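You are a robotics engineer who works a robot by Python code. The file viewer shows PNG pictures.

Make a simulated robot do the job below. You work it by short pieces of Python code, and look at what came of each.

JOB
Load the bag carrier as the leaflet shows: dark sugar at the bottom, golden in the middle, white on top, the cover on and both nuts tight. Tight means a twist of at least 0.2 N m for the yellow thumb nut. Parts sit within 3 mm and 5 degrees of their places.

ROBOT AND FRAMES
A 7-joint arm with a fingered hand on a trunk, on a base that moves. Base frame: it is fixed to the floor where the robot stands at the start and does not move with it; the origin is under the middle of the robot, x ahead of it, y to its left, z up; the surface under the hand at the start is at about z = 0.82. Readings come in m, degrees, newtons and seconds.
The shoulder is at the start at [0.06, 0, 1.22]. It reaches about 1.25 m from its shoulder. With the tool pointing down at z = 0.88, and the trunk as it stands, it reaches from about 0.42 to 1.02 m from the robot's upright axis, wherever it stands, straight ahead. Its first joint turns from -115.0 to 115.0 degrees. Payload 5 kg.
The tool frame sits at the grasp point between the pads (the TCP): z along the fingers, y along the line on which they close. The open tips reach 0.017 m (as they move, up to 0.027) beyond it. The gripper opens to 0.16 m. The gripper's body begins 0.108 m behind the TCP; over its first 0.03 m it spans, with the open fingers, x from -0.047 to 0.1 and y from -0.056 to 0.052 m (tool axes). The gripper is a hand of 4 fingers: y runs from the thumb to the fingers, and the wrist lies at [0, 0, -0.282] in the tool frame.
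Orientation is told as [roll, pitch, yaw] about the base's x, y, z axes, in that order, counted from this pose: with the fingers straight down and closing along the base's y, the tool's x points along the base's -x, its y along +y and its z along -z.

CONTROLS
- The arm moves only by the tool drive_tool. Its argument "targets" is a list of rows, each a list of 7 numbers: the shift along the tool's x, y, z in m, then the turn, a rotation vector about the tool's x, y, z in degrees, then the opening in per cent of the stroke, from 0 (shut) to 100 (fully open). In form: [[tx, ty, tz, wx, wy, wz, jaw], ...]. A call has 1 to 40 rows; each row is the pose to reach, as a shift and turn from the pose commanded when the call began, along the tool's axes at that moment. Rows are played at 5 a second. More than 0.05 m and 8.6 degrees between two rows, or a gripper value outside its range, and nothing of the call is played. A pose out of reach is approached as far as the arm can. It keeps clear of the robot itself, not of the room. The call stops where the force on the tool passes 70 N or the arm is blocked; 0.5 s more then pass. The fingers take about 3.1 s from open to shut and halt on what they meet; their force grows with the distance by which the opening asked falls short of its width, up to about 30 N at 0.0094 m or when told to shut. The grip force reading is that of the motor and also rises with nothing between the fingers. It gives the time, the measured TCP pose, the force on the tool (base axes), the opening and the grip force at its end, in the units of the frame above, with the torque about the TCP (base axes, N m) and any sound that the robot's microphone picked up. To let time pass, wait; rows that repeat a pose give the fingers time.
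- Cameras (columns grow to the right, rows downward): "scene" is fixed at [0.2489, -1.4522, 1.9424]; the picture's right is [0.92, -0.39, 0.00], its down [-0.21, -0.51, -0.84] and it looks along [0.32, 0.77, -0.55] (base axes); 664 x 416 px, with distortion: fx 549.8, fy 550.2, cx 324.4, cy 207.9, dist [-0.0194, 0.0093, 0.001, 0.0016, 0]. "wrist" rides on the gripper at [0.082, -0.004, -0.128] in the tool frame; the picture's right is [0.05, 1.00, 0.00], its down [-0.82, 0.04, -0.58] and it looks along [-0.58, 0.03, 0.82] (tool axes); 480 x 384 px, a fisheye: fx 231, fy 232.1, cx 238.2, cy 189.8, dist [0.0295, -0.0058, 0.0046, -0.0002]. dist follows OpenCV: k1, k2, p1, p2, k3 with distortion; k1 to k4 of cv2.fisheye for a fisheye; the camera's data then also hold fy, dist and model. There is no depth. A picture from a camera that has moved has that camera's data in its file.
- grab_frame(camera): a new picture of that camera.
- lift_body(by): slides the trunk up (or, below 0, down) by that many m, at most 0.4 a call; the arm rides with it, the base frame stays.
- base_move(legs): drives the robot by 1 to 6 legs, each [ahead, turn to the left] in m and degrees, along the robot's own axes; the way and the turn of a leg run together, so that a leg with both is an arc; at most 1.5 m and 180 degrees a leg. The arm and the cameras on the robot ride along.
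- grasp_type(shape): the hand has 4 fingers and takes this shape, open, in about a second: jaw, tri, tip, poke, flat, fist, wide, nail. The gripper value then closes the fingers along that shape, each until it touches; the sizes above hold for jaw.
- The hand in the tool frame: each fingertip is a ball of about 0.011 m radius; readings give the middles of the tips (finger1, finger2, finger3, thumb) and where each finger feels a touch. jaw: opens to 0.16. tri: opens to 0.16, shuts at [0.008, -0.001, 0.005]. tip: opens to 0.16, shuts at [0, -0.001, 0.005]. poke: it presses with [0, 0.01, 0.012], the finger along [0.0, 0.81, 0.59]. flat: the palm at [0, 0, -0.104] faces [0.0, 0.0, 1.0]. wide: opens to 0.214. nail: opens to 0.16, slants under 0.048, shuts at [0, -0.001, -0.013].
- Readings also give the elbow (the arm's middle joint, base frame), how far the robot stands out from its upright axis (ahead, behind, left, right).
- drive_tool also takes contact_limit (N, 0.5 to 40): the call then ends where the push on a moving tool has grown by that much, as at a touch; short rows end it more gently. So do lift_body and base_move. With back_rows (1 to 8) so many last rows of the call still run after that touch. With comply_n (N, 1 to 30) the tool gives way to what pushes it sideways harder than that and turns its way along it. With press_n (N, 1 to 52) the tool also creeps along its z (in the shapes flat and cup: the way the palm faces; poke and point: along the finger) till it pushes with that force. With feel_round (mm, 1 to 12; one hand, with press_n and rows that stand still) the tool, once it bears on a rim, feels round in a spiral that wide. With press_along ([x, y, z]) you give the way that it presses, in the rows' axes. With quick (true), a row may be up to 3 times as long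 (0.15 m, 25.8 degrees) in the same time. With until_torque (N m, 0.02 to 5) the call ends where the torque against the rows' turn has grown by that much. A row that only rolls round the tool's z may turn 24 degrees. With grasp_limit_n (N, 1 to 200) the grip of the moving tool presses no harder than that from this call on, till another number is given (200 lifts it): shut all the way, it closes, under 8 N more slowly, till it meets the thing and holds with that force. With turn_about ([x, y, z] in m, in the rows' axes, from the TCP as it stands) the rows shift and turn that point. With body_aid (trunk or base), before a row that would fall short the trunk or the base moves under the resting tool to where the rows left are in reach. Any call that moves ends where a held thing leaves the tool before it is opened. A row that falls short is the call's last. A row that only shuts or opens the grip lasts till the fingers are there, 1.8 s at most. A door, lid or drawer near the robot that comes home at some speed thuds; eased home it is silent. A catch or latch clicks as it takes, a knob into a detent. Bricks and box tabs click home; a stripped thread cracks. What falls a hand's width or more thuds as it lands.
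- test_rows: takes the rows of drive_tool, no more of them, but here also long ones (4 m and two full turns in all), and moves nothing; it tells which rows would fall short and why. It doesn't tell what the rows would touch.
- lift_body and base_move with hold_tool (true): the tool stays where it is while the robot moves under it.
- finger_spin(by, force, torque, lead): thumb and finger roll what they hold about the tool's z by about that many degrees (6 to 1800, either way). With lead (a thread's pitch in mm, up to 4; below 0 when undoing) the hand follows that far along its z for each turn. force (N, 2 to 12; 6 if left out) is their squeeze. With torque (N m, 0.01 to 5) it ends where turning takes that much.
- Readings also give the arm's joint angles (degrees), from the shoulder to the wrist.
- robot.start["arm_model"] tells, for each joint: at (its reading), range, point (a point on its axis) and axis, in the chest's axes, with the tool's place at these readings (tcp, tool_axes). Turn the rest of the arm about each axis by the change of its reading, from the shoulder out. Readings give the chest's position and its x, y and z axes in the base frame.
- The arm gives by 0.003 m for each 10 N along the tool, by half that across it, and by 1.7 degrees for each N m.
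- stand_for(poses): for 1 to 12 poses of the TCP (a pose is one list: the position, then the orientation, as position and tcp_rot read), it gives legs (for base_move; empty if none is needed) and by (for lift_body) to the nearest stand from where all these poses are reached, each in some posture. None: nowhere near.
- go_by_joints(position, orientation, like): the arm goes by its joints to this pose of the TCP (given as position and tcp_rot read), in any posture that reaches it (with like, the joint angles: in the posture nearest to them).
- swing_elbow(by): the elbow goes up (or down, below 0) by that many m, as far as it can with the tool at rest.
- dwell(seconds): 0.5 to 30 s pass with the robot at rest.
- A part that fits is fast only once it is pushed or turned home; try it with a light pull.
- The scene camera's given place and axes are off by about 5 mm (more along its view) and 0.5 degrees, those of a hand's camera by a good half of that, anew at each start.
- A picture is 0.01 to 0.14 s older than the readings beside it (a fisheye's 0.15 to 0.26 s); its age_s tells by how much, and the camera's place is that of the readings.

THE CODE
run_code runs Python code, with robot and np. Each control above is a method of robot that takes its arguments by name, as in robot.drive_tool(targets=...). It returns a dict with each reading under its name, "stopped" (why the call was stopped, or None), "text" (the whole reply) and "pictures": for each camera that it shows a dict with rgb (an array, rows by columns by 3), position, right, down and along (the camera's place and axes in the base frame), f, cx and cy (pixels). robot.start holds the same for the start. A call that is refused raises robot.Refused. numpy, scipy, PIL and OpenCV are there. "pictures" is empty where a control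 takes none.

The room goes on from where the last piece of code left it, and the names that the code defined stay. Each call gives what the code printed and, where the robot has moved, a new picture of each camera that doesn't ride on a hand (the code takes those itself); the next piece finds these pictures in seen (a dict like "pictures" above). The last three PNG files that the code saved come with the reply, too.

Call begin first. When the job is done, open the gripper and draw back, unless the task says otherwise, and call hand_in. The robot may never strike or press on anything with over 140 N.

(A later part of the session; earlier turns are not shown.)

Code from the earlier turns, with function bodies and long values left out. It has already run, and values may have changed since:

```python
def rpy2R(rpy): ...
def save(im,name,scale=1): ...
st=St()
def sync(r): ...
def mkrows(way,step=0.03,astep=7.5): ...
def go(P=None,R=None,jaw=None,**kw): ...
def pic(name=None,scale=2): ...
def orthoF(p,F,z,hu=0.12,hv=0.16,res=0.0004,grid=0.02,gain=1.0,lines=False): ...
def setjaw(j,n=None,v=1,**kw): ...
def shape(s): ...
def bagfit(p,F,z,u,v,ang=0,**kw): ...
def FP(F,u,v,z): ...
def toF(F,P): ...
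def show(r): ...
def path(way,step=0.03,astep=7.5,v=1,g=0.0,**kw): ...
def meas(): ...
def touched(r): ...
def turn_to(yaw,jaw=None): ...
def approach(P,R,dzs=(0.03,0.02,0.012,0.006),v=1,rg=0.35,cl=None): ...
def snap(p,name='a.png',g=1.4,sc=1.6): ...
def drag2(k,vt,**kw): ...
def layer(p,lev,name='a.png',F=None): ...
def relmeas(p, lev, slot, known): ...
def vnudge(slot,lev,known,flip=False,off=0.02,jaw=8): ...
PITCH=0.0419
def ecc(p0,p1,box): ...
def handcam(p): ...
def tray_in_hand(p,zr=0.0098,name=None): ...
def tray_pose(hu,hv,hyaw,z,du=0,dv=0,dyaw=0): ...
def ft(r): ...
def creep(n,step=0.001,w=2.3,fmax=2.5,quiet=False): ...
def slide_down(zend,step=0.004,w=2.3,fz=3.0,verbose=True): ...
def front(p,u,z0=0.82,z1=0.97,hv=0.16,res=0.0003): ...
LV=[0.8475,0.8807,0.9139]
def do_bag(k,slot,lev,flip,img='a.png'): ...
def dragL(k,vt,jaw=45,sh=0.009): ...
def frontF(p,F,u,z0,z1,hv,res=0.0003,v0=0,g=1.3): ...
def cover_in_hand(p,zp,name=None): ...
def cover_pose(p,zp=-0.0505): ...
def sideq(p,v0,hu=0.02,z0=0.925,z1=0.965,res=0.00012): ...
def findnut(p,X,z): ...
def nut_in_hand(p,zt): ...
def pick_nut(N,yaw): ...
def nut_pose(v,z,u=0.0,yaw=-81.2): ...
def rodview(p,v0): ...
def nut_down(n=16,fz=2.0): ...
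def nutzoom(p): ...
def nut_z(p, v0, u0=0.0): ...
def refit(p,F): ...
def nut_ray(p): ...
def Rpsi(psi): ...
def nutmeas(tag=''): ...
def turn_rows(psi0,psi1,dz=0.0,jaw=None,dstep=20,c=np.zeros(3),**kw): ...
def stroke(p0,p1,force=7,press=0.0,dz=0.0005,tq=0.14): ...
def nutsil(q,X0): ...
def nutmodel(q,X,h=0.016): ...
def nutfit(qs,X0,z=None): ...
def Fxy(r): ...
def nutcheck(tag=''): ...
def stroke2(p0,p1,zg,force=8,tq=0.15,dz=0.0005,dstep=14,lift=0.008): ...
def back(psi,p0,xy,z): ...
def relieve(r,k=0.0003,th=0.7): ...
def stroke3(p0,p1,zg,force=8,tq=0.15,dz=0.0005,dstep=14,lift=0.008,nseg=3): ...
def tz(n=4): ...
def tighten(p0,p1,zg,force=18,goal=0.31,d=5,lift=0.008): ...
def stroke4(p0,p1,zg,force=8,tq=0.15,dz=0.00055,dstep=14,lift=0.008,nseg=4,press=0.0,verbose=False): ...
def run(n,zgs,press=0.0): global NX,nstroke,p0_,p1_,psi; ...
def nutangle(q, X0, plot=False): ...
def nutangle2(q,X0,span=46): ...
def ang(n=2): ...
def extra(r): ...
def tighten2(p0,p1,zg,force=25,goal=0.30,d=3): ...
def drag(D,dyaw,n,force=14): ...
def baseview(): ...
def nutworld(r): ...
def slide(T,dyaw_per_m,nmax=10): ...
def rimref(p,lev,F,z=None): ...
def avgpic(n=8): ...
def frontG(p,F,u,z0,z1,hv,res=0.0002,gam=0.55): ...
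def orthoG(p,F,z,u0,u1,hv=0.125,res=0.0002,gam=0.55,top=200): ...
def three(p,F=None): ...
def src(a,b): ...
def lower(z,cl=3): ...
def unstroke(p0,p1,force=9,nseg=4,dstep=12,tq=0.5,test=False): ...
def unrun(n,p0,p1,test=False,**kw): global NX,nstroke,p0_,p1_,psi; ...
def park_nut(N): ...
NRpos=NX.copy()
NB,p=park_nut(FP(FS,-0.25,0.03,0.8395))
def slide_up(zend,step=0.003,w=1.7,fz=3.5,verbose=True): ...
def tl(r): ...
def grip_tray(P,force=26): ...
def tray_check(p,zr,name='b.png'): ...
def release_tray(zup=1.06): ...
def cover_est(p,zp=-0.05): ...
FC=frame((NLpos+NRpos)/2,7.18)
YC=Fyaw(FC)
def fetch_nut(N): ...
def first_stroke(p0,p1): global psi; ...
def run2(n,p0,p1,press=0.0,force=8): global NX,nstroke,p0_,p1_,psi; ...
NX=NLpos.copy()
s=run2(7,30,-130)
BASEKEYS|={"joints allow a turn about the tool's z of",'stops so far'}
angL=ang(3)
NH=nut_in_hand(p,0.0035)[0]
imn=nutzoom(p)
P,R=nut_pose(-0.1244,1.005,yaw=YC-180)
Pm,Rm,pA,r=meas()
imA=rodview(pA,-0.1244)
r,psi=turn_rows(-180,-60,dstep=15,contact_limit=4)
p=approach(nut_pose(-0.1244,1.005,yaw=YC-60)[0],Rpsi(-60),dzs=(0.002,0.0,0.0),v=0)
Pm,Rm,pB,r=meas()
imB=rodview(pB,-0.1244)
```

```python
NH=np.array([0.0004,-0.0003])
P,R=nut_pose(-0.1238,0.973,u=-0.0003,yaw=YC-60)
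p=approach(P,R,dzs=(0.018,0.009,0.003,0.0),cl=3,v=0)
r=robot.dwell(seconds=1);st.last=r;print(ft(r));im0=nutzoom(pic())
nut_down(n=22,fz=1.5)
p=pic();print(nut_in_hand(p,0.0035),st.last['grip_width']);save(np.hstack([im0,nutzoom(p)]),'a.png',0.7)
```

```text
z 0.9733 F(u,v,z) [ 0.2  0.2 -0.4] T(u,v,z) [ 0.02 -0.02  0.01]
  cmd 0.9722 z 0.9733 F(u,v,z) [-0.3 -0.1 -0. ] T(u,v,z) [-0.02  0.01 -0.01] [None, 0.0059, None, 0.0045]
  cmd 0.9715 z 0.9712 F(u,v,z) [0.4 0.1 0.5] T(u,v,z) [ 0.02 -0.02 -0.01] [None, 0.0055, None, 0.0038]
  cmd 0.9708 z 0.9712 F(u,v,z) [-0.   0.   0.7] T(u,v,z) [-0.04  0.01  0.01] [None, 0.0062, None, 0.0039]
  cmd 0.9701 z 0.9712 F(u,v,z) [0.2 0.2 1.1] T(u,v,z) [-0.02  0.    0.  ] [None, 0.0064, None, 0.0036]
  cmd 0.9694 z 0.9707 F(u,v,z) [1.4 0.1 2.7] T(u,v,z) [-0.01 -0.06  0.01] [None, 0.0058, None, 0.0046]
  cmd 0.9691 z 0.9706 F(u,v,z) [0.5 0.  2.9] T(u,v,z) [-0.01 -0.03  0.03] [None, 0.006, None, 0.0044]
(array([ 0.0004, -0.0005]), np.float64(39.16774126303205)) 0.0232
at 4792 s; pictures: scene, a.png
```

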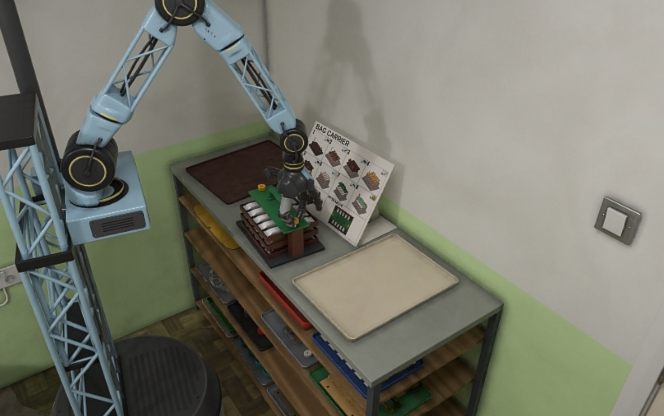

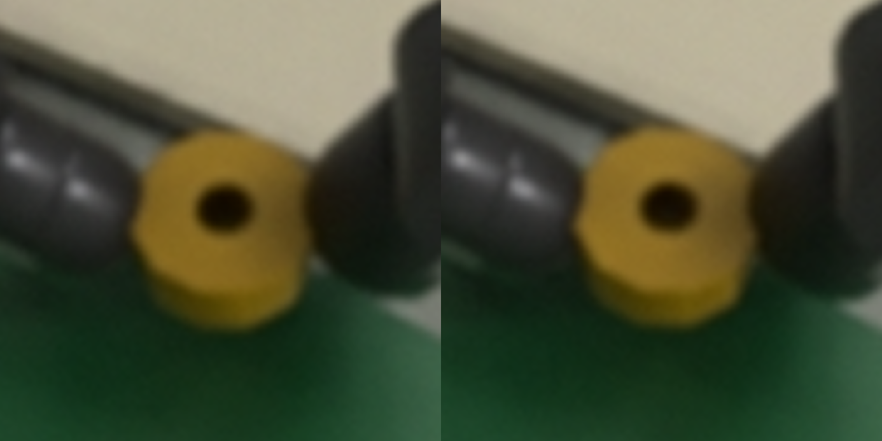

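```python
print(toF(FC,st.last['position']),toF(FC,st.P))
go(st.P+[0,0,0.003],v=0);go(st.P+FC[1]*0.001,v=0);Pm,Rm,p,r=meas();print(toF(FC,Pm),ft(r))
nut_down(n=20,fz=1.5);print(toF(FC,st.last['position']))
p=pic();print(nut_in_hand(p,0.0035),st.last['grip_width']);save(nutzoom(p),'a.png',0.7)
```

```text
[ 0.0001 -0.1243  0.9706] [ 0.0005 -0.1241  0.9691]
[ 0.0009 -0.1259  0.9714] z 0.9713 F(u,v,z) [-0.2  0.2 -0.4] T(u,v,z) [-0.04 -0.   -0.03]
  cmd 0.9714 z 0.9697 F(u,v,z) [ 0.8  0.2 -0.2] T(u,v,z) [0.02 0.01 0.  ] [None, 0.0059, None, 0.0042]
  cmd 0.9711 z 0.9703 F(u,v,z) [ 0.1  0.  -0.1] T(u,v,z) [-0.04  0.02 -0.01] [None, 0.0061, None, 0.0039]
  cmd 0.9704 z 0.9702 F(u,v,z) [-0.1  0.  -0.3] T(u,v,z) [-0.   -0.03  0.01] [None, 0.0063, None, 0.0031]
  cmd 0.9697 z 0.9697 F(u,v,z) [-0.1 -0.  -0.2] T(u,v,z) [-0.02 -0.01  0.01] [None, 0.0065, None, 0.0039]
  cmd 0.9690 z 0.9679 F(u,v,z) [ 0.5  0.1 -0.2] T(u,v,z) [ 0.05  0.01 -0.02] [None, 0.0065, None, 0.0042]
  cmd 0.9683 z 0.9683 F(u,v,z) [ 0.8  0.4 -0.1] T(u,v,z) [-0.01 -0.01  0.04] [None, 0.0058, None, 0.004]
  cmd 0.9680 z 0.9690 F(u,v,z) [ 1.   0.6 -0.2] T(u,v,z) [ 0.02 -0.03  0.01] [None, 0.0058, None, 0.0042]
  cmd 0.9677 z 0.9688 F(u,v,z) [ 0.1 -0.  -0. ] T(u,v,z) [0.   0.01 0.  ] [None, 0.0064, None, 0.0034]
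  cmd 0.9670 z 0.9693 F(u,v,z) [-1.4 -0.7 -0.3] T(u,v,z) [-0.04  0.02  0.03] [None, 0.0059, None, 0.0055]
  cmd 0.9667 z 0.9692 F(u,v,z) [-1.2 -0.4 -0.4] T(u,v,z) [-0.01  0.03 -0.01] [None, 0.0062, None, 0.0042]
  cmd 0.9664 z 0.9680 F(u,v,z) [-1.8 -1.  -0.3] T(u,v,z) [ 0.03  0.03 -0.02] [None, 0.0068, None, 0.0037]
  cmd 0.9661 z 0.9679 F(u,v,z) [-0.9 -1.1  0.1] T(u,v,z) [ 0.01 -0.01  0.01] [None, 0.0062, None, 0.0043]
  cmd 0.9658 z 0.9667 F(u,v,z) [-0.   0.2  0.1] T(u,v,z) [-0.02 -0.03 -0.02] [None, 0.007, None, 0.0032]
  cmd 0.9651 z 0.9660 F(u,v,z) [-0.6  0.4 -0.4] T(u,v,z) [ 0.03 -0.03 -0.02] [None, 0.0062, None, 0.0034]
  cmd 0.9648 z 0.9660 F(u,v,z) [-0.6  0.6 -0.5] T(u,v,z) [ 0.01 -0.   -0.01] [None, 0.0056, None, 0.0043]
  cmd 0.9645 z 0.9659 F(u,v,z) [ 1.1 -0.7  0.2] T(u,v,z) [-0.01 -0.03  0.  ] [None, 0.006, None, 0.0037]
  cmd 0.9642 z 0.9653 F(u,v,z) [ 0.6 -0.4  2.1] T(u,v,z) [ 0.01 -0.05 -0.02] [None, 0.0052, None, 0.0038]
[ 0.0023 -0.1253  0.9653]
(array([ 0.0004, -0.0006]), np.float64(37.27309854986203)) 0.0228
at 4818 s; pictures: scene, a.png
```

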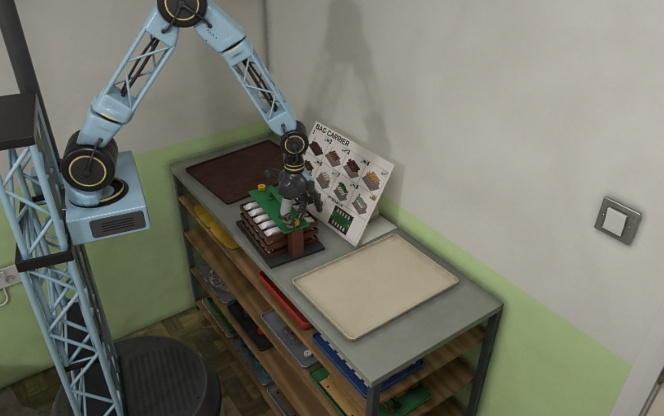

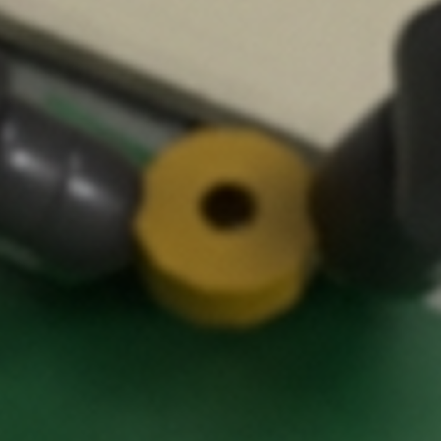

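```python
ZT=0.9635;ZL=0.9635;nstroke=1;NX=NRpos.copy()
first_stroke(-60,-215)
s=run2(2,-55,-215,press=0.0005)
if not s: ZT=0.962;ZL=0.963;s=run2(2,-55,-215)
```

```text
at -99 z 0.9649 F(u,v,z) [-2.5 -1.6  3.9] T(u,v,z) [-0.01  0.01  0.03] w 0.0218 [1, 3] [ 0.2 -0.1 -0.1] 
   at -138 z 0.9652 F(u,v,z) [-3.1  0.7  3.1] T(u,v,z) [-0.03  0.    0.01] w 0.0216 [1, 3] [-0.5 -0.7 -0.3] 
   at -176 z 0.9650 F(u,v,z) [-3.5 -0.5  2.2] T(u,v,z) [-0.02  0.03  0.01] w 0.0212 [1, 3] [-1.3 -0.6 -0.4] 
   at -215 z 0.9653 F(u,v,z) [-2.7  2.2  1.2] T(u,v,z) [-0.05 -0.    0.04] w 0.0211 [1, 3] [-2.1 -0.9 -0.6] 
  after nut in tool xy [-1.5 -1.3] area [0.95] z 0.9719 F(u,v,z) [ 0.  -0.2 -0. ] T(u,v,z) [ 0.    0.02 -0.02] []
  before nut in tool xy [ 0.  -0.2] area [0.95] z 0.9729 F(u,v,z) [-0.3 -0.1 -0. ] T(u,v,z) [ 0.01 -0.    0.01] []
  gripped z 0.9618 F(u,v,z) [ 0.3  0.1 -0. ] T(u,v,z) [-0.01 -0.04 -0.06] w 0.0211 [1, 3] tips y 0.0218 -0.0238
   at -95 z 0.9610 F(u,v,z) [-0.7 -0.8  0.4] T(u,v,z) [-0.02  0.03  0.03] w 0.0211 [ 0.   0.  -0.6] 
   at -135 z 0.9617 F(u,v,z) [-2. -1. -0.] T(u,v,z) [ 0.02 -0.01  0.06] w 0.0193 [-0.2 -0.3 -0.8] 
   at -175 z 0.9627 F(u,v,z) [-1.2  0.4  0. ] T(u,v,z) [-0.02  0.04  0.01] w 0.0193 [-0.7 -0.6 -0.9] 
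   at -215 z 0.9623 F(u,v,z) [-1.4  3.2  1.6] T(u,v,z) [0.   0.02 0.06] w 0.0192 [-1.1 -0.6 -1. ] 
  after nut in tool xy [-1.4 -1.2] area [0.96] z 0.9712 F(u,v,z) [-0.1  0.3 -0.3] T(u,v,z) [-0.03  0.    0.  ] []
 stroke 2 fit [ 0.7138 -0.1235  0.9653] NX [ 0.7147 -0.1242]
  before nut in tool xy [-0.2  0.6] area [0.94] z 0.9728 F(u,v,z) [0.1 0.4 0.1] T(u,v,z) [0.   0.   0.01] []
  gripped z 0.9632 F(u,v,z) [-0.  -0.8  0.2] T(u,v,z) [ 0.01  0.01 -0.01] w 0.0224 [1, 3] tips y 0.0221 -0.0235
   at -95 z 0.9628 F(u,v,z) [-1.2 -0.2  0.3] T(u,v,z) [-0.   -0.02  0.01] w 0.0219 [ 0.  -0.2 -0.6] 
   at -135 z 0.9627 F(u,v,z) [-0.6  0.6  0.4] T(u,v,z) [ 0.01 -0.04  0.02] w 0.0216 [-0.3 -0.4 -0.8] 
   at -175 z 0.9625 F(u,v,z) [-2.6  3.1  0.3] T(u,v,z) [0.03 0.03 0.02] w 0.0214 [-0.5 -0.2 -0.9] 
   at -215 z 0.9627 F(u,v,z) [1.  2.7 0.1] T(u,v,z) [-0.03 -0.01  0.05] w 0.0217 [-1.3  0.6 -1. ] 
  after nut in tool xy [ 3.5 -0.2] area [0.95] z 0.9715 F(u,v,z) [-0.3  0.4 -0.2] T(u,v,z) [-0.02  0.01  0.03] []
 stroke 3 fit [ 0.7152 -0.1245  0.962 ] NX [ 0.714  -0.1241]
  before nut in tool xy [-0.9  0.6] area [0.96] z 0.9719 F(u,v,z) [ 0.1  0.1 -0. ] T(u,v,z) [ 0.01 -0.01 -0.01] []
  gripped z 0.9631 F(u,v,z) [ 0.1  0.2 -0.1] T(u,v,z) [ 0.   -0.05  0.02] w 0.0235 [1, 3] tips y 0.0226 -0.0244
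   at -95 z 0.9629 F(u,v,z) [-0.3  0.1  0.6] T(u,v,z) [-0.02 -0.02  0.04] w 0.0235 [ 0.   0.  -0.1] 
   at -135 z 0.9628 F(u,v,z) [0.1 1.1 0.4] T(u,v,z) [-0.04 -0.06  0.  ] w 0.0235 [ 0.   0.  -0.3] 
   at -175 z 0.9632 F(u,v,z) [-0.4  0.  -0.2] T(u,v,z) [-0.02  0.01  0.02] w 0.0234 [-0.   0.3 -0.4] 
   at -215 z 0.9634 F(u,v,z) [-0.6 -0.8  0.2] T(u,v,z) [-0.02  0.    0.  ] w 0.0231 [-0.   0.3 -0.6] 
  after nut in tool xy [ 0.9 -0.5] area [0.95] z 0.9728 F(u,v,z) [ 0.2 -0.  -0.2] T(u,v,z) [ 0.02 -0.02  0.  ] []
 stroke 4 fit [ 0.7151 -0.124   0.9624] NX [ 0.7141 -0.1241]
  before nut in tool xy [1.6 1.2] area [0.93] z 0.9748 F(u,v,z) [-0.4 -0.4  0.3] T(u,v,z) [0.   0.02 0.  ] []
  gripped z 0.9626 F(u,v,z) [ 1.6  0.5 -0.1] T(u,v,z) [-0.   -0.01  0.01] w 0.0225 [1, 3] tips y 0.022 -0.0234
   at -95 z 0.9629 F(u,v,z) [-0.6 -0.9  0.2] T(u,v,z) [ 0.    0.02 -0.01] w 0.0223 [ 0.5  0.2 -0.1] 
   at -135 z 0.9632 F(u,v,z) [-3.4 -0.2 -0.1] T(u,v,z) [-0.04  0.07  0.02] w 0.0227 [ 0.3 -0.1 -0.3] 
   at -175 z 0.9622 F(u,v,z) [-3.6  1.7  0.2] T(u,v,z) [-0.01 -0.02 -0.02] w 0.0227 [-0.5 -0.3 -0.4] 
   at -215 z 0.9630 F(u,v,z) [-2.1  3.5 -0.1] T(u,v,z) [0.   0.01 0.02] w 0.0225 [-1.3  0.1 -0.6] 
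  after nut in tool xy [ 1.7 -0.3] area [0.95] z 0.9717 F(u,v,z) [ 0.  -0.   0.1] T(u,v,z) [0.   0.04 0.01] []
 stroke 5 fit [ 0.7145 -0.1233  0.9602] NX [ 0.7145 -0.1239]
at 4914 s; pictures: scene, a.png
```

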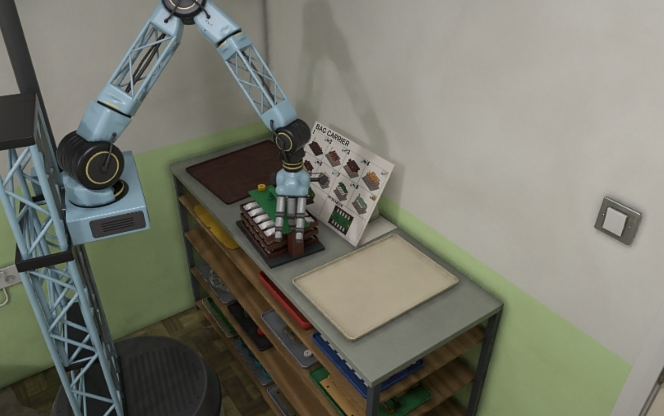

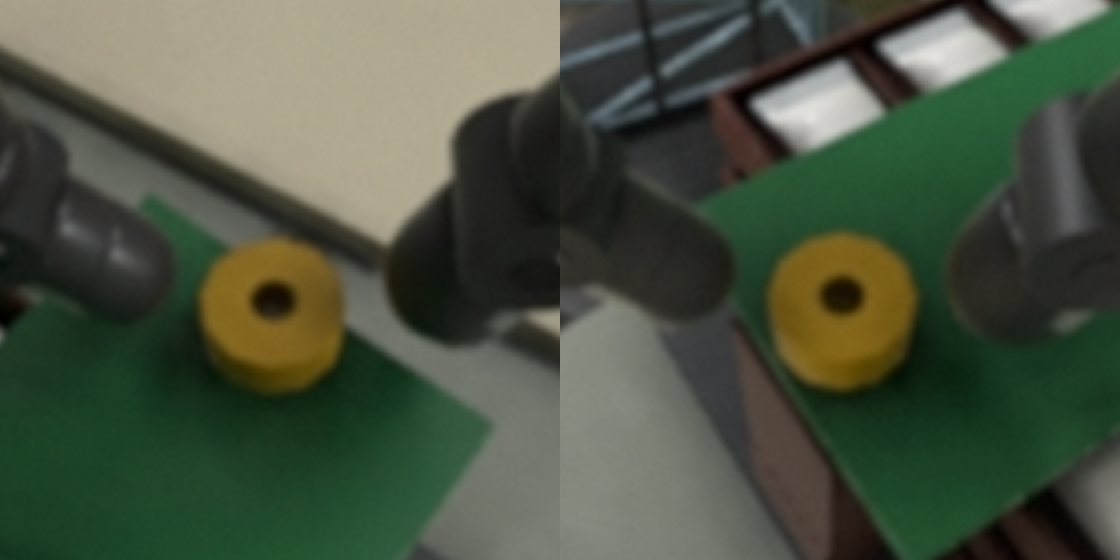

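```python
ZT=0.960;ZL=0.9624
s=run2(6,-55,-215);print(s)
```

```text
before nut in tool xy [-1.5  1.2] area [0.96] z 0.9729 F(u,v,z) [-0.  -0.1  0.1] T(u,v,z) [ 0.04 -0.   -0.01] []
  gripped z 0.9612 F(u,v,z) [1.2 0.4 0.2] T(u,v,z) [0.03 0.02 0.04] w 0.0216 [1, 3] tips y 0.022 -0.023
   at -95 z 0.9612 F(u,v,z) [-0.5 -0.   0.4] T(u,v,z) [ 0.01 -0.01  0.  ] w 0.021 [ 0.3  0.2 -0.1] 
   at -135 z 0.9632 F(u,v,z) [-2.6 -1.9 -0.6] T(u,v,z) [-0.02 -0.01  0.07] w 0.0204 [ 0.3  0.2 -0.3] 
   at -175 z 0.9635 F(u,v,z) [-2.9  2.1 -0.1] T(u,v,z) [-0.05  0.02  0.03] w 0.0198 [-0.4 -0.5 -0.4] 
   at -215 z 0.9621 F(u,v,z) [ 1.5  0.2 -0.2] T(u,v,z) [-0.05 -0.01  0.  ] w 0.0199 [-1.2  0.  -0.6] 
  after nut in tool xy [1.4 0.2] area [0.94] z 0.9720 F(u,v,z) [-0.2  0.3 -0. ] T(u,v,z) [-0.01 -0.03 -0.03] []
 stroke 6 fit [ 0.7151 -0.1242  0.9611] NX [ 0.7141 -0.1237]
  before nut in tool xy [0.2 0.9] area [0.95] z 0.9723 F(u,v,z) [0.1 0.  0.3] T(u,v,z) [0.   0.   0.01] []
  gripped z 0.9610 F(u,v,z) [0.8 0.5 0. ] T(u,v,z) [ 0.02 -0.    0.  ] w 0.0227 [1, 3] tips y 0.0226 -0.0229
   at -95 z 0.9607 F(u,v,z) [-2.6  1.   0.5] T(u,v,z) [ 0.03 -0.    0.01] w 0.022 [ 0.2  0.2 -0.1] 
   at -135 z 0.9615 F(u,v,z) [-1.7 -1.3  0.2] T(u,v,z) [-0.04  0.01 -0.01] w 0.0219 [-0.6  0.4 -0.3] 
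   at -175 z 0.9609 F(u,v,z) [0.3 2.  1. ] T(u,v,z) [ 0.03 -0.02  0.01] w 0.0219 [-1.1 -0.1 -0.4] 
   at -215 z 0.9608 F(u,v,z) [ 1.   2.7 -0.3] T(u,v,z) [-0.01 -0.02  0.03] w 0.0213 [-1.   0.5 -0.6] 
  after nut in tool xy [ 1.6 -0.4] area [0.97] z 0.9713 F(u,v,z) [ 0.2 -0.1 -0.2] T(u,v,z) [ 0.01 -0.02  0.  ] []
 stroke 7 fit [ 0.7147 -0.1235  0.9596] NX [ 0.7142 -0.1239]
  before nut in tool xy [-1.   1.3] area [0.94] z 0.9731 F(u,v,z) [ 0.2  0.1 -0.2] T(u,v,z) [ 0.03 -0.04  0.  ] []
  gripped z 0.9612 F(u,v,z) [-0.4 -1.   0.1] T(u,v,z) [-0.01 -0.01 -0.06] w 0.0239 [1, 3] tips y 0.0225 -0.0224
   at -95 z 0.9613 F(u,v,z) [-2.1  1.3 -0.2] T(u,v,z) [ 0.01 -0.    0.  ] w 0.0239 [-0.1 -0.3 -0.1] 
   at -135 z 0.9608 F(u,v,z) [ 1.2 -1.7  0.1] T(u,v,z) [ 0.02 -0.06 -0.01] w 0.0241 [-0.8  0.  -0.3] 
   at -175 z 0.9620 F(u,v,z) [-2.5  0.6 -0.2] T(u,v,z) [-0.03  0.02  0.01] w 0.0238 [-0.3 -0.4 -0.4] 
   at -215 z 0.9621 F(u,v,z) [0.1 2.4 0.1] T(u,v,z) [-0.07 -0.01  0.02] w 0.0237 [-1.1 -0.3 -0.6] 
  after nut in tool xy [ 1.3 -0.3] area [0.94] z 0.9722 F(u,v,z) [ 0.  -0.2 -0. ] T(u,v,z) [ 0.02  0.04 -0.03] []
 stroke 8 fit [ 0.715  -0.1238  0.9606] NX [ 0.7141 -0.1236]
  before nut in tool xy [0.1 1.1] area [0.94] z 0.9733 F(u,v,z) [-0.1 -0.1 -0.4] T(u,v,z) [-0.01  0.01  0.02] []
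  gripped z 0.9628 F(u,v,z) [ 0.2 -0.6  0.1] T(u,v,z) [-0.01  0.01 -0.05] w 0.023 [1, 3] tips y 0.023 -0.0231
   at -95 z 0.9623 F(u,v,z) [-1.6 -1.6 -0.3] T(u,v,z) [-0.   -0.04  0.  ] w 0.0232 [ 0.   0.  -0.1] 
   at -135 z 0.9622 F(u,v,z) [-2.8  1.7 -0.3] T(u,v,z) [0.01 0.01 0.  ] w 0.0232 [-0.4 -0.5 -0.3] 
   at -175 z 0.9619 F(u,v,z) [ 1.1  2.8 -0.1] T(u,v,z) [-0.   -0.02  0.02] w 0.0232 [-1.2 -0.1 -0.4] 
   at -215 z 0.9629 F(u,v,z) [0.6 1.9 0.3] T(u,v,z) [0.03 0.04 0.03] w 0.0221 [-1.   0.7 -0.6] 
  after nut in tool xy [ 0.6 -0.2] area [0.93] z 0.9707 F(u,v,z) [-0.3 -0.2  0. ] T(u,v,z) [-0.03  0.   -0.02] []
 stroke 9 fit [ 0.7144 -0.123   0.9607] NX [ 0.7141 -0.1238]
  before nut in tool xy [0. 1.] area [0.92] z 0.9744 F(u,v,z) [ 0.3 -0.2  0.3] T(u,v,z) [0.   0.02 0.  ] []
  gripped z 0.9618 F(u,v,z) [ 0.9  0.6 -0.1] T(u,v,z) [ 0.01 -0.01  0.  ] w 0.0228 [1, 3] tips y 0.0212 -0.0224
   at -95 z 0.9619 F(u,v,z) [-0.2  0.6 -0.5] T(u,v,z) [ 0.02 -0.02  0.04] w 0.0224 [ 0.3  0.2 -0.1] 
   at -135 z 0.9619 F(u,v,z) [-0.4  0.  -0.3] T(u,v,z) [-0.01  0.01  0.04] w 0.022 [ 0.3  0.2 -0.3] 
   at -175 z 0.9619 F(u,v,z) [ 0.1 -0.4  0.4] T(u,v,z) [-0.04 -0.01  0.11] w 0.0216 [ 0.3  0.2 -0.4] 
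   at -215 z 0.9631 F(u,v,z) [-0.1 -1.1  0.4] T(u,v,z) [-0.02  0.    0.08] w 0.0213 [ 0.3  0.2 -0.6] 
  after nut in tool xy [1.2 0.9] area [0.93] z 0.9712 F(u,v,z) [-0.2 -0.1  0.2] T(u,v,z) [-0.01 -0.01  0.01] []
 stroke 10 fit [ 0.7147 -0.1236  0.9589] NX [ 0.7139 -0.1233]
  before nut in tool xy [1.2 0.7] area [0.92] z 0.9740 F(u,v,z) [-0.3 -0.3  0.3] T(u,v,z) [-0.01  0.02  0.  ] []
  gripped z 0.9616 F(u,v,z) [ 1.   0.5 -0.4] T(u,v,z) [ 0.03  0.01 -0.02] w 0.0216 [1, 3] tips y 0.0209 -0.0233
   at -95 z 0.9630 F(u,v,z) [ 0.9  3.5 -0.4] T(u,v,z) [0.03 0.01 0.13] w 0.0214 [ 0.3  0.2 -0.1] 
   at -135 z 0.9629 F(u,v,z) [2.5 0.  0.4] T(u,v,z) [-0.02 -0.02  0.12] w 0.0214 [ 0.4  1.  -0.3] 
   at -175 z 0.9627 F(u,v,z) [ 0.7 -1.9  2.6] T(u,v,z) [-0.   -0.04  0.17] w 0.022 [ 1.2  1.1 -0.4] 
  after nut in tool xy [-0.6  0.9] area [0.91] z 0.9726 F(u,v,z) [0.1 0.1 0. ] T(u,v,z) [-0.   -0.03 -0.04] []
 stroke 11 fit [ 0.7145 -0.1231  0.9586] NX [ 0.7143 -0.1233]
torque/force
at 5042 s; pictures: scene, a.png
```

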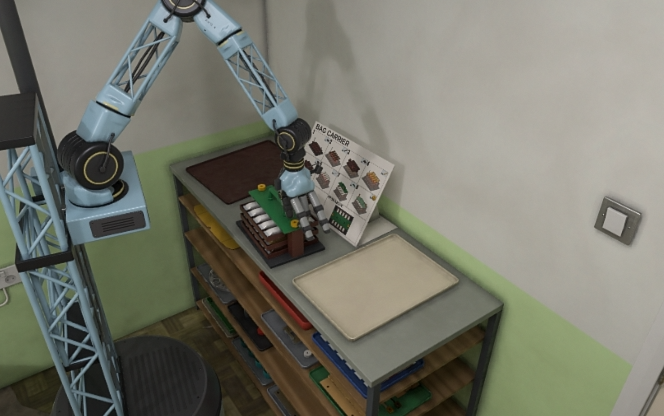

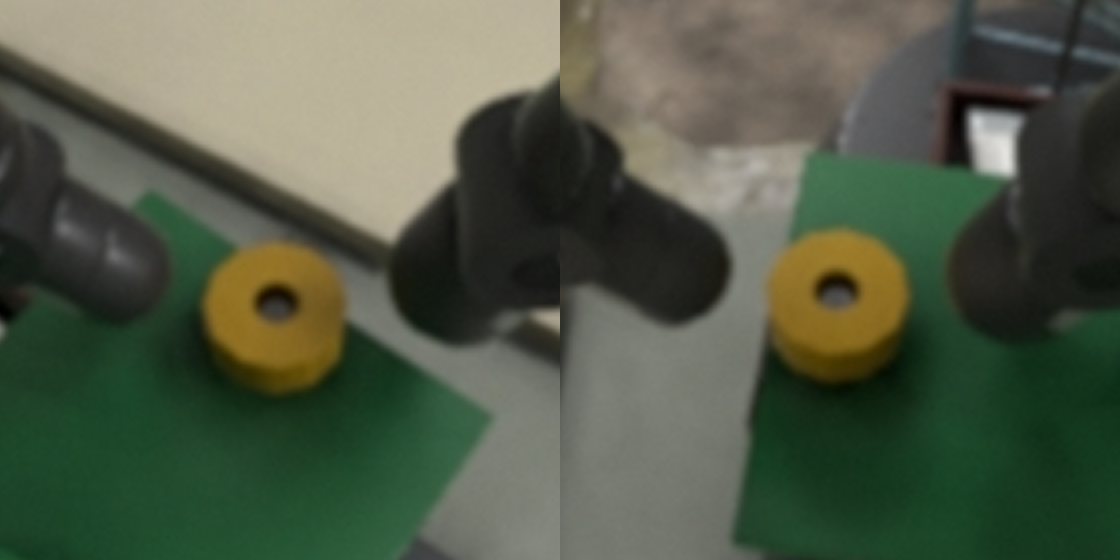

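```python
ZT=0.959;ZL=0.9622;NX=np.array([0.7146,-0.1233])
back(psi,-55,NX,0.971);p0_,q0,X0=nutcheck('before')
psi=tighten2(-55,-135,0.9622,force=24,goal=0.32,d=5)
```

```text
before nut in tool xy [0.5 0.3] area [0.92] z 0.9737 F(u,v,z) [ 0.1 -0.1 -0.2] T(u,v,z) [ 0.04  0.01 -0.02] []
  zero 0.010 [ 0.  -0.1  0. ] [] nut 7.4 (8.5/6.5 a 0.08/0.09)
  gripped 0.050 z 0.9613 F(u,v,z) [ 0.7 -0.8  0.4] T(u,v,z) [ 0.01 -0.04  0.06] w 0.0223 f 23.6 nut 7.2 (6.7/7.5 a 0.08/0.11)
   at -60 (yaw -52.5) T 0.13 -> 0.120 z 0.9614 F(u,v,z) [ 0.3 -4.3  0.2] T(u,v,z) [-0.01 -0.03  0.12] w 0.0221 f 23.9 nut 5.4 (4.9/5.9 a 0.12/0.12)   
   at -65 (yaw -57.6) T 0.14 -> 0.133 z 0.9619 F(u,v,z) [ 0.4 -4.   0.2] T(u,v,z) [-0.03  0.    0.12] w 0.0218 f 24.5 nut 6.9 (8.6/5.3 a 0.10/0.11)   
   at -70 (yaw -62.4) T 0.17 -> 0.200 z 0.9622 F(u,v,z) [-1.  -3.7  0. ] T(u,v,z) [-0.01 -0.03  0.21] w 0.0218 f 23.9 nut 5.8 (6.2/5.6 a 0.07/0.10)   
   at -75 (yaw -67.6) T 0.21 -> 0.230 z 0.9627 F(u,v,z) [-0.  -1.5  0.1] T(u,v,z) [ 0.01 -0.02  0.22] w 0.0218 f 24.1 nut 6.1 (6.0/6.4 a 0.11/0.07)   
   at -80 (yaw -72.3) T 0.25 -> 0.237 z 0.9630 F(u,v,z) [-0.9 -0.2  0.3] T(u,v,z) [0.01 0.01 0.23] w 0.0216 f 24.1 nut 2.6 (0.4/6.8 a 0.14/0.08)   
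   at -85 (yaw -77.3) T 0.25 -> 0.240 z 0.9623 F(u,v,z) [-2.3 -2.   0.5] T(u,v,z) [0.01 0.03 0.23] w 0.0209 f 23.8 nut 29.4 (27.9/2.2 a 0.20/0.11)   
   at -90 (yaw -82.3) T 0.28 -> 0.240 z 0.9630 F(u,v,z) [-1.1 -0.4  0.7] T(u,v,z) [-0.02  0.05  0.22] w 0.0211 f 24.7 nut 27.4 (27.1/28.1 a 0.15/0.07)   
   at -95 (yaw -87.8) T 0.08 -> 0.080 z 0.9623 F(u,v,z) [-2.5 -4.1  3. ] T(u,v,z) [0.03 0.08 0.08] w 0.0214 f 24.2 nut 27.7 (26.5/29.0 a 0.10/0.09)   
   at -100 (yaw -92.6) T 0.19 -> 0.173 z 0.9631 F(u,v,z) [-1.5 -5.6  3. ] T(u,v,z) [0.   0.04 0.18] w 0.0214 f 23.9 nut 0.5 (28.1/1.7 a 0.06/0.10)
at 5080 s; pictures: scene
```

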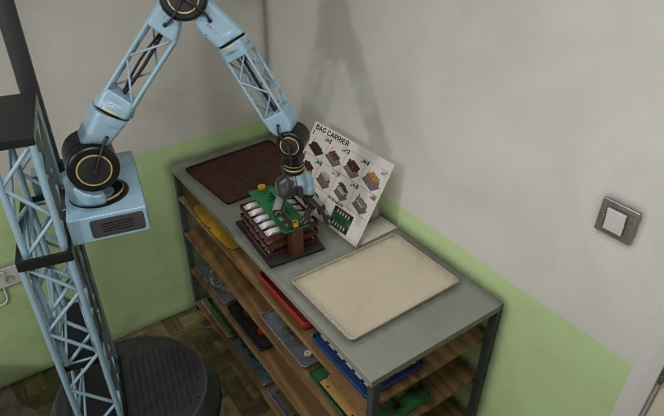

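```python
setjaw(24,5,v=0);r=robot.dwell(seconds=0.5);print(ft(r),touched(r))
go([st.P[0],st.P[1],0.972],v=0,step=0.004)
ZL=0.9617;NX=np.array([0.7142,-0.1243])
back(psi,-72,NX,0.971);p0_,q0,X0=nutcheck('before')
psi=tighten2(-72,-135,0.9617,force=28,goal=0.32,d=4)
```

```text
z 0.9633 F(u,v,z) [-0.   0.1  0. ] T(u,v,z) [ 0.03 -0.01 -0.02] []
  before nut in tool xy [1.  0.7] area [0.93] z 0.9731 F(u,v,z) [-0.4  0.1 -0.1] T(u,v,z) [0.02 0.03 0.03] []
  zero 0.010 [0.1 0.1 0.1] [] nut 28.1 (28.0/28.2 a 0.15/0.14)
  gripped 0.000 z 0.9613 F(u,v,z) [ 0.5 -2.6  0.2] T(u,v,z) [ 0.   -0.05  0.  ] w 0.0212 f 27.5 nut 28.2 (28.2/28.2 a 0.16/0.15)
   at -76 (yaw -68.6) T 0.11 -> 0.090 z 0.9618 F(u,v,z) [-1.8 -2.3 -1.8] T(u,v,z) [ 0.03 -0.01  0.1 ] w 0.0215 f 28.3 nut 27.7 (27.5/27.8 a 0.10/0.11)   
   at -80 (yaw -72.6) T 0.15 -> 0.153 z 0.9616 F(u,v,z) [-0.7  0.1  0.1] T(u,v,z) [ 0.01 -0.02  0.17] w 0.0211 f 28.1 nut 29.0 (29.6/28.3 a 0.10/0.09)   
   at -84 (yaw -76.5) T 0.27 -> 0.250 z 0.9616 F(u,v,z) [-1.7 -0.5 -0.1] T(u,v,z) [-0.01  0.02  0.27] w 0.021 f 28.3 nut 29.1 (28.6/0.1 a 0.16/0.08)   
   at -88 (yaw -80.4) T 0.24 -> 0.250 z 0.9617 F(u,v,z) [-3.   0.5 -0.1] T(u,v,z) [ 0.02 -0.02  0.26] w 0.021 f 27.9 nut 25.9 (24.1/28.0 a 0.12/0.10)   
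   at -92 (yaw -84.1) T 0.27 -> 0.280 z 0.9618 F(u,v,z) [0.2 2.6 0.4] T(u,v,z) [ 0.05 -0.02  0.24] w 0.021 f 27.6 nut 22.5 (21.5/24.4 a 0.12/0.06)   
   at -96 (yaw -88.5) T 0.27 -> 0.307 z 0.9622 F(u,v,z) [ 2.5 -0.7  0.2] T(u,v,z) [ 0.02 -0.06  0.31] w 0.021 f 26.9 nut 18.8 (18.0/19.6 a 0.09/0.09)   
   at -100 (yaw -92.2) T 0.33 -> 0.297 z 0.9623 F(u,v,z) [-0.5 -1.3  0.2] T(u,v,z) [-0.   -0.04  0.29] w 0.021 f 28.4 nut 14.6 (13.5/15.6 a 0.06/0.06)   
   at -104 (yaw -96.0) T 0.31 -> 0.310 z 0.9629 F(u,v,z) [-1.9 -3.1  0. ] T(u,v,z) [-0.02 -0.02  0.31] w 0.021 f 27.9 nut 10.9 (8.6/15.2 a 0.11/0.07)   
   at -108 (yaw -100.1) T 0.34 -> 0.323 z 0.9629 F(u,v,z) [-0.7 -0.6 -0.4] T(u,v,z) [ 0.01 -0.04  0.33] w 0.021 f 28.0 nut 9.6 (8.1/11.3 a 0.11/0.11)
at 5121 s; pictures: scene
```

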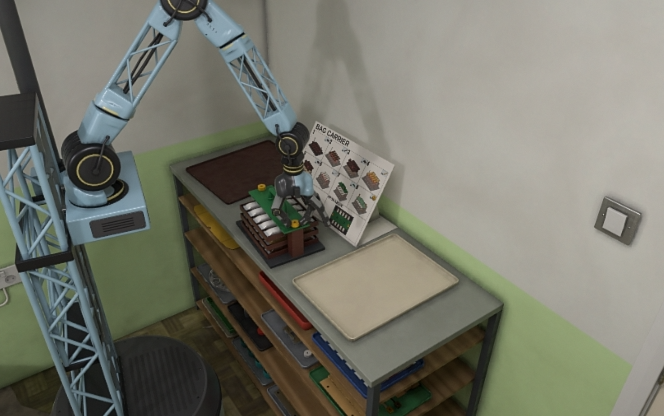

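```python
r,psi=turn_rows(psi,psi+3,dstep=2)
setjaw(24,5,v=0);r=robot.dwell(seconds=0.5);print(ft(r),touched(r))
go([st.P[0],st.P[1],0.972],v=0,step=0.004);robot.dwell(seconds=0.5);angR=ang(3);print(angR)
go([st.P[0],st.P[1],1.05],v=0)
NX=np.array([0.6833,0.1228])
go([NX[0],NX[1],1.05],Rpsi(-57),v=0)
p=approach([NX[0],NX[1],0.970],Rpsi(-57),dzs=(0.04,0.02,0.008,0.002),cl=3,v=0)
p0_,q0,X0=nutcheck('before')
psi=tighten2(-57,-85,0.9617,force=28,goal=0.28,d=3)
r,psi=turn_rows(psi,psi+3,dstep=2)
setjaw(24,5,v=0);r=robot.dwell(seconds=0.5);print(ft(r),touched(r))
go([st.P[0],st.P[1],0.972],v=0,step=0.004);robot.dwell(seconds=0.5);print(ang(3),'was',angL)
go([st.P[0],st.P[1],1.08],v=0)
```

```text
z 0.9633 F(u,v,z) [ 0.6 -0.   0.1] T(u,v,z) [ 0.01 -0.01 -0.04] []
nut 9.9 (9.9/9.9 a 0.09/0.10)
  before nut in tool xy [-1.3 -1.2] area [0.94] z 0.9729 F(u,v,z) [-0.3  0.6 -0.6] T(u,v,z) [ 0.01 -0.02  0.02] []
  zero -0.003 [ 0.1  0.  -0.3] [] nut 14.3 (14.0/14.5 a 0.10/0.14)
  gripped -0.085 z 0.9618 F(u,v,z) [-1.7  0.1 -0.2] T(u,v,z) [ 0.03 -0.06 -0.07] w 0.0223 f 28.1 nut 14.5 (13.1/15.6 a 0.10/0.13)
   at -60 (yaw -52.8) T -0.02 -> -0.010 z 0.9615 F(u,v,z) [-0.3 -0.9  0.3] T(u,v,z) [ 0.03 -0.04 -0.02] w 0.0221 f 28.3 nut 14.0 (13.1/14.8 a 0.11/0.12)   
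   at -63 (yaw -55.8) T 0.10 -> 0.110 z 0.9617 F(u,v,z) [-1.  -1.6  0.2] T(u,v,z) [ 0.06 -0.04  0.1 ] w 0.022 f 27.8 nut 12.9 (12.1/14.4 a 0.13/0.07)   
   at -66 (yaw -58.4) T 0.19 -> 0.200 z 0.9617 F(u,v,z) [-1.3 -0.6 -0.2] T(u,v,z) [ 0.   -0.04  0.24] w 0.0221 f 27.7 nut 13.5 (12.4/14.6 a 0.12/0.12)   
   at -69 (yaw -61.2) T 0.28 -> 0.230 z 0.9618 F(u,v,z) [ 1.2 -1.3  0.4] T(u,v,z) [ 0.01 -0.03  0.25] w 0.0217 f 28.1 nut 14.0 (12.8/15.6 a 0.11/0.08)   
   at -72 (yaw -64.3) T 0.30 -> 0.290 z 0.9616 F(u,v,z) [1.1 2.7 0.3] T(u,v,z) [ 0.02 -0.03  0.29] w 0.0217 f 27.5 nut 12.8 (11.5/14.1 a 0.09/0.09)   
z 0.9621 F(u,v,z) [-0.3  0.2 -0.3] T(u,v,z) [0.   0.   0.04] []
nut 14.1 (13.3/15.0 a 0.11/0.11) was nut 14.6 (13.9/15.2 a 0.10/0.12)
at 5165 s; pictures: scene
```

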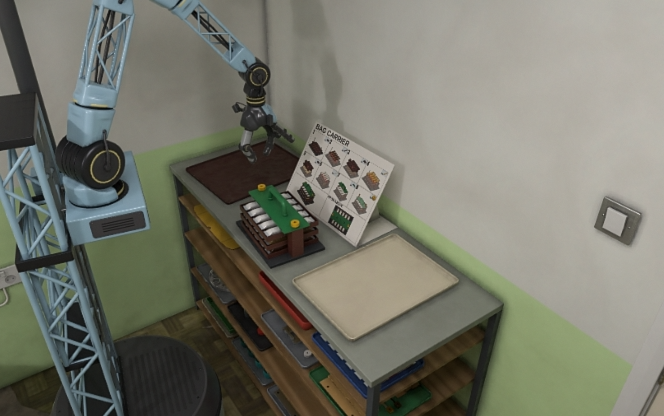

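```python
go(FP(FC,0,0,1.09),Rpsi(0),v=0)
shape('jaw');setjaw(100,12,v=0)
go(FP(FC,0.035,0,1.075),rpy2R([0,18,YC]),100,v=0);Pm,Rm,pT4,r=meas()
F_=refit(pT4,FC)
save(orthoF(pT4,F_,0.916,0.11,0.16,gain=1.4,res=0.0003),'c.png')
dv=rimref(pT4,2,F_);print((dv*1e3).round(1))
for v in np.array([2,1,0,-1,-2])*PITCH:
    b=bagfit(pT4,F_,LV[2],0,v,ru=0.007,rv=0.007);print('   slot %4d du %.1f dv %.1f ang %.1f len %.1f q %.0f'%(v*1e3,b[0]*1e3,(b[1]-v)*1e3,b[2],b[3]*1e3,b[4]))
go(FP(FC,-0.05,0,1.09),rpy2R([0,0,YC]),v=0)
r=robot.lift_body(by=0.27,hold_tool=True);sync(r);print(r['stopped'],r['joint angles'])
way=[(FP(FC,-0.10,0,1.03),rpy2R([0,0,YC]),100),(FP(FC,-0.175,0,0.985),rpy2R([0,-5,YC]),100),(FP(FC,-0.175,0,0.92),rpy2R([0,-25,YC]),100)]
rows,_,_,_=mkrows(way,0.02,4);t=robot.test_rows(targets=rows)['text'];print(t)
assert 'fall short' not in t
r=path(way,0.02,4,v=0);print(r['stopped']);pF2=avgpic();save(frontG(pF2,FC,-0.088,0.82,0.985,0.135),'a.png')
way=[(FP(FC,-0.165,0,0.955),rpy2R([0,-18,YC]),100),(FP(FC,-0.125,0,0.972),rpy2R([0,-18,YC]),100)]
rows,_,_,_=mkrows(way,0.02,4);t=robot.test_rows(targets=rows)['text'];assert 'fall short' not in t,t
r=path(way,0.02,4,v=0);print(r['stopped']);pS2=avgpic();save(three(pS2),'b.png')
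```

```text
carrier [0.7    0.0005 0.    ] 7.058094086142378 cover length 0.27780000000000005
[[-1.3 -0.9 -0.1 -0.5]
 [-1.2 -1.5 -0.8 -0.3]]
   slot   83 du 0.3 dv -0.8 ang -0.7 len 172.2 q 63
   slot   41 du -0.3 dv -0.7 ang -0.3 len 172.3 q 64
   slot    0 du -0.4 dv -1.7 ang -0.3 len 172.2 q 63
   slot  -41 du -0.1 dv -1.5 ang -0.7 len 172.3 q 66
   slot  -83 du 0.0 dv -1.4 ang -0.1 len 172.3 q 74
None [-1.1, 43.9, -1.8, 129.1, 10.7, 7.0, -108.1]
every row is in reach
fingertips at the last pose, as now bent (base frame): [[0.487, 0.065, 0.903], [0.515, 0.068, 0.914], [0.542, 0.071, 0.925], [0.536, -0.115, 0.917]]
None
None
at 5186 s; pictures: scene, c.png, a.png, b.png
```

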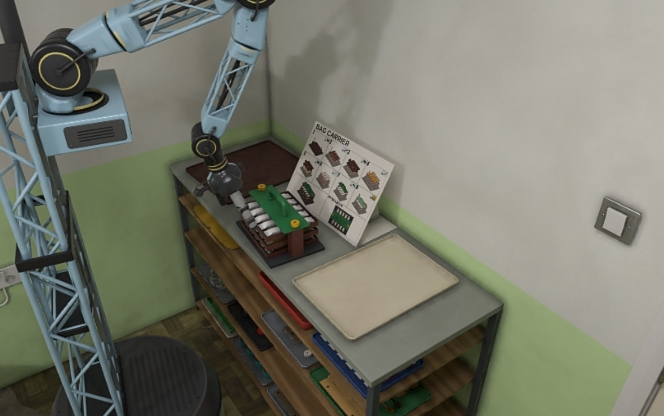

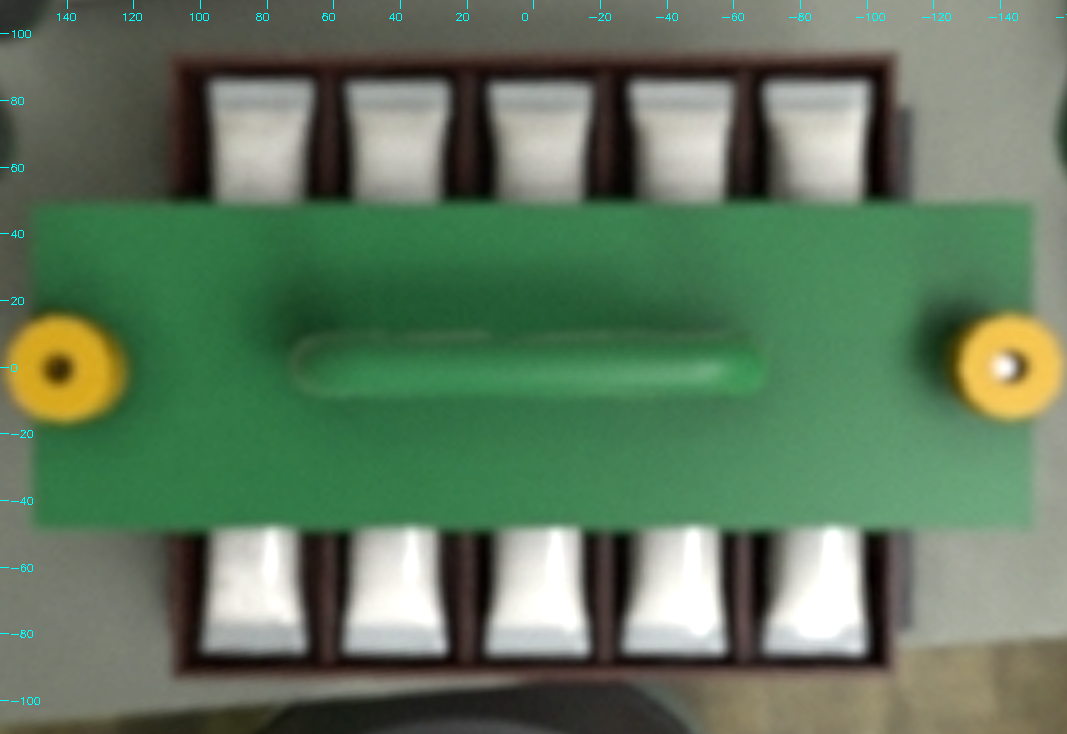

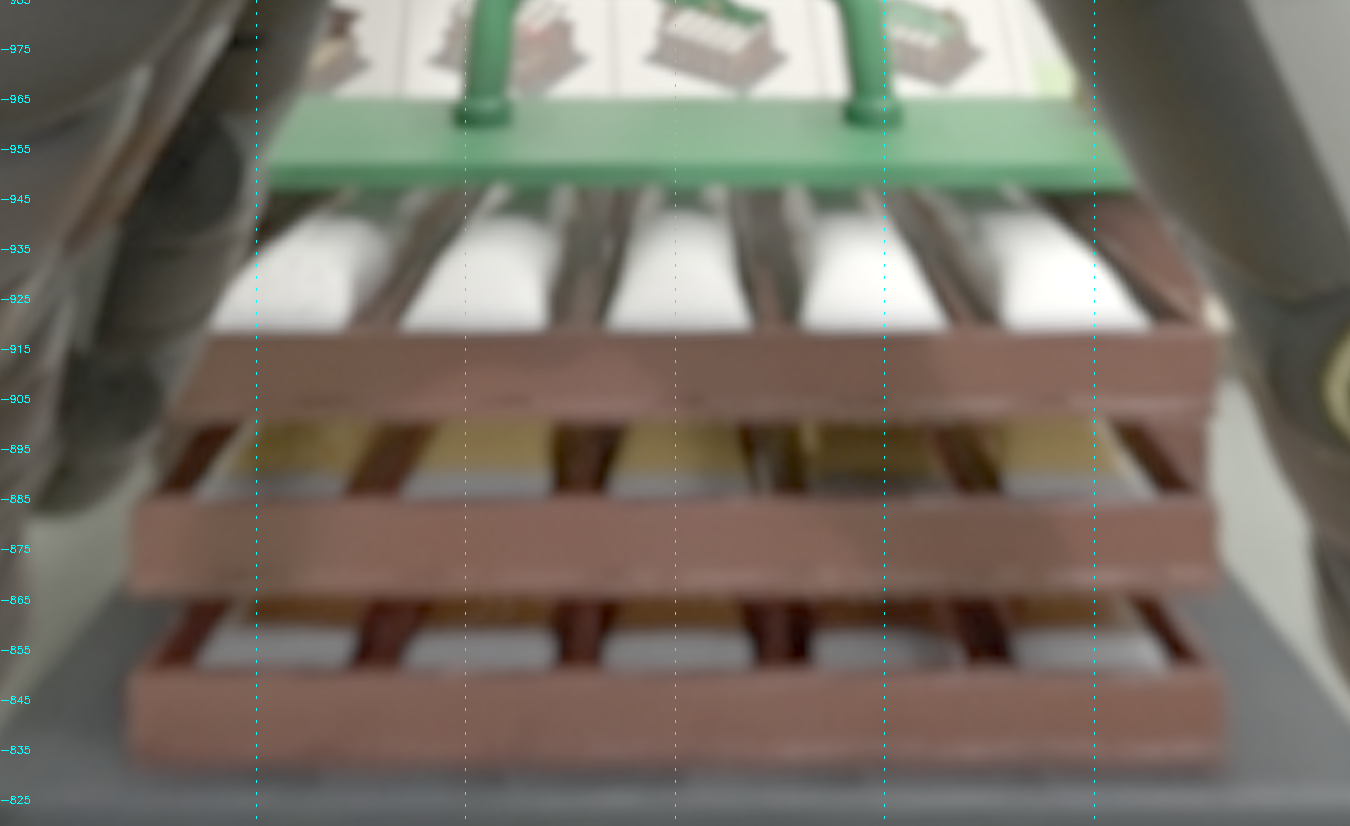

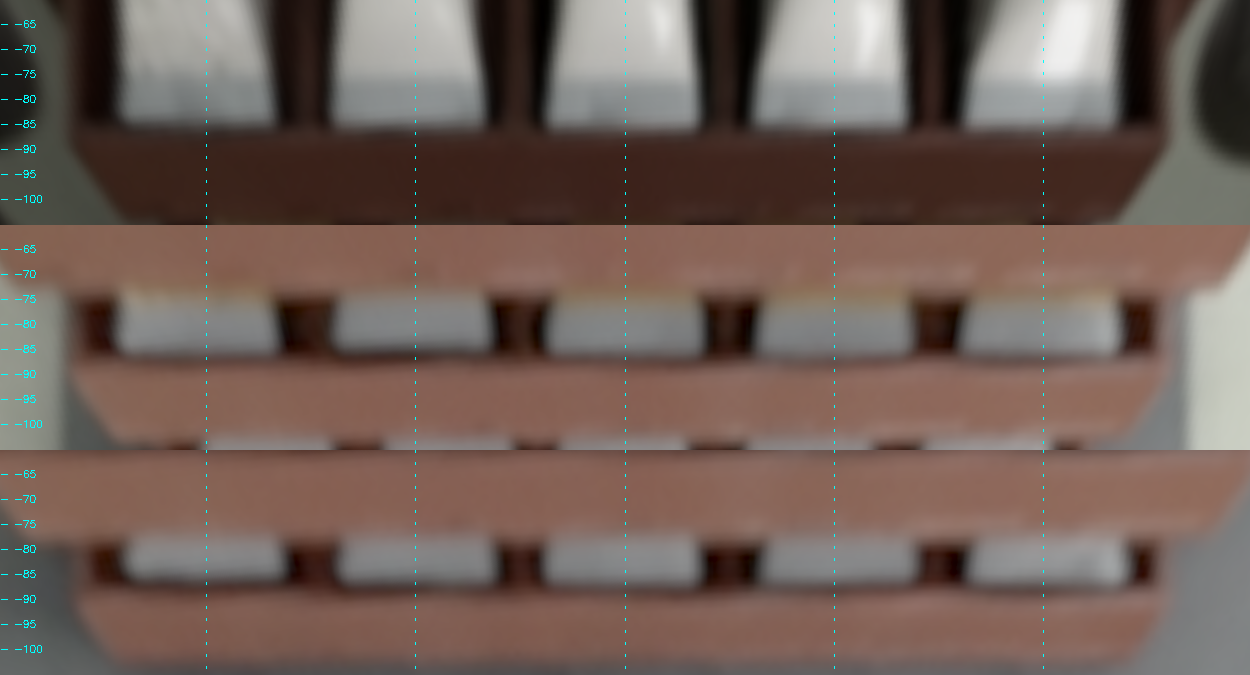

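```python
way=[(FP(FC,-0.12,0,1.01),rpy2R([0,-5,YC]),100),(FP(FC,-0.08,0,1.055),rpy2R([0,0,YC]),100),(FP(FC,-0.03,0,1.09),rpy2R([0,0,YC]),100)]
rows,_,_,_=mkrows(way,0.02,4);t=robot.test_rows(targets=rows)['text'];print(t)
assert 'fall short' not in t
r=path(way,0.02,4,v=0);print(r['stopped'])
r=robot.lift_body(by=-0.27,hold_tool=True);sync(r);print(r['stopped'],r['position'])
r=go([0.62,-0.02,1.2],rpy2R([0,5,YC]),100,v=0,grasp_limit_n=200);r=robot.dwell(seconds=2);show(r)
p=pic();snap(p,'a.png',g=1.15,sc=2)
```

```text
every row is in reach
fingertips at the last pose, as now bent (base frame): [[0.626, 0.082, 1.085], [0.656, 0.086, 1.083], [0.686, 0.088, 1.081], [0.679, -0.097, 1.086]]
None
None [0.6672, -0.0066, 1.0907]
   [0.6201, -0.0196, 1.1994] w 0.1599 f 0.1 F [0.03, 0.09, -0.07] touch None
at 5196 s; pictures: scene, a.png
```

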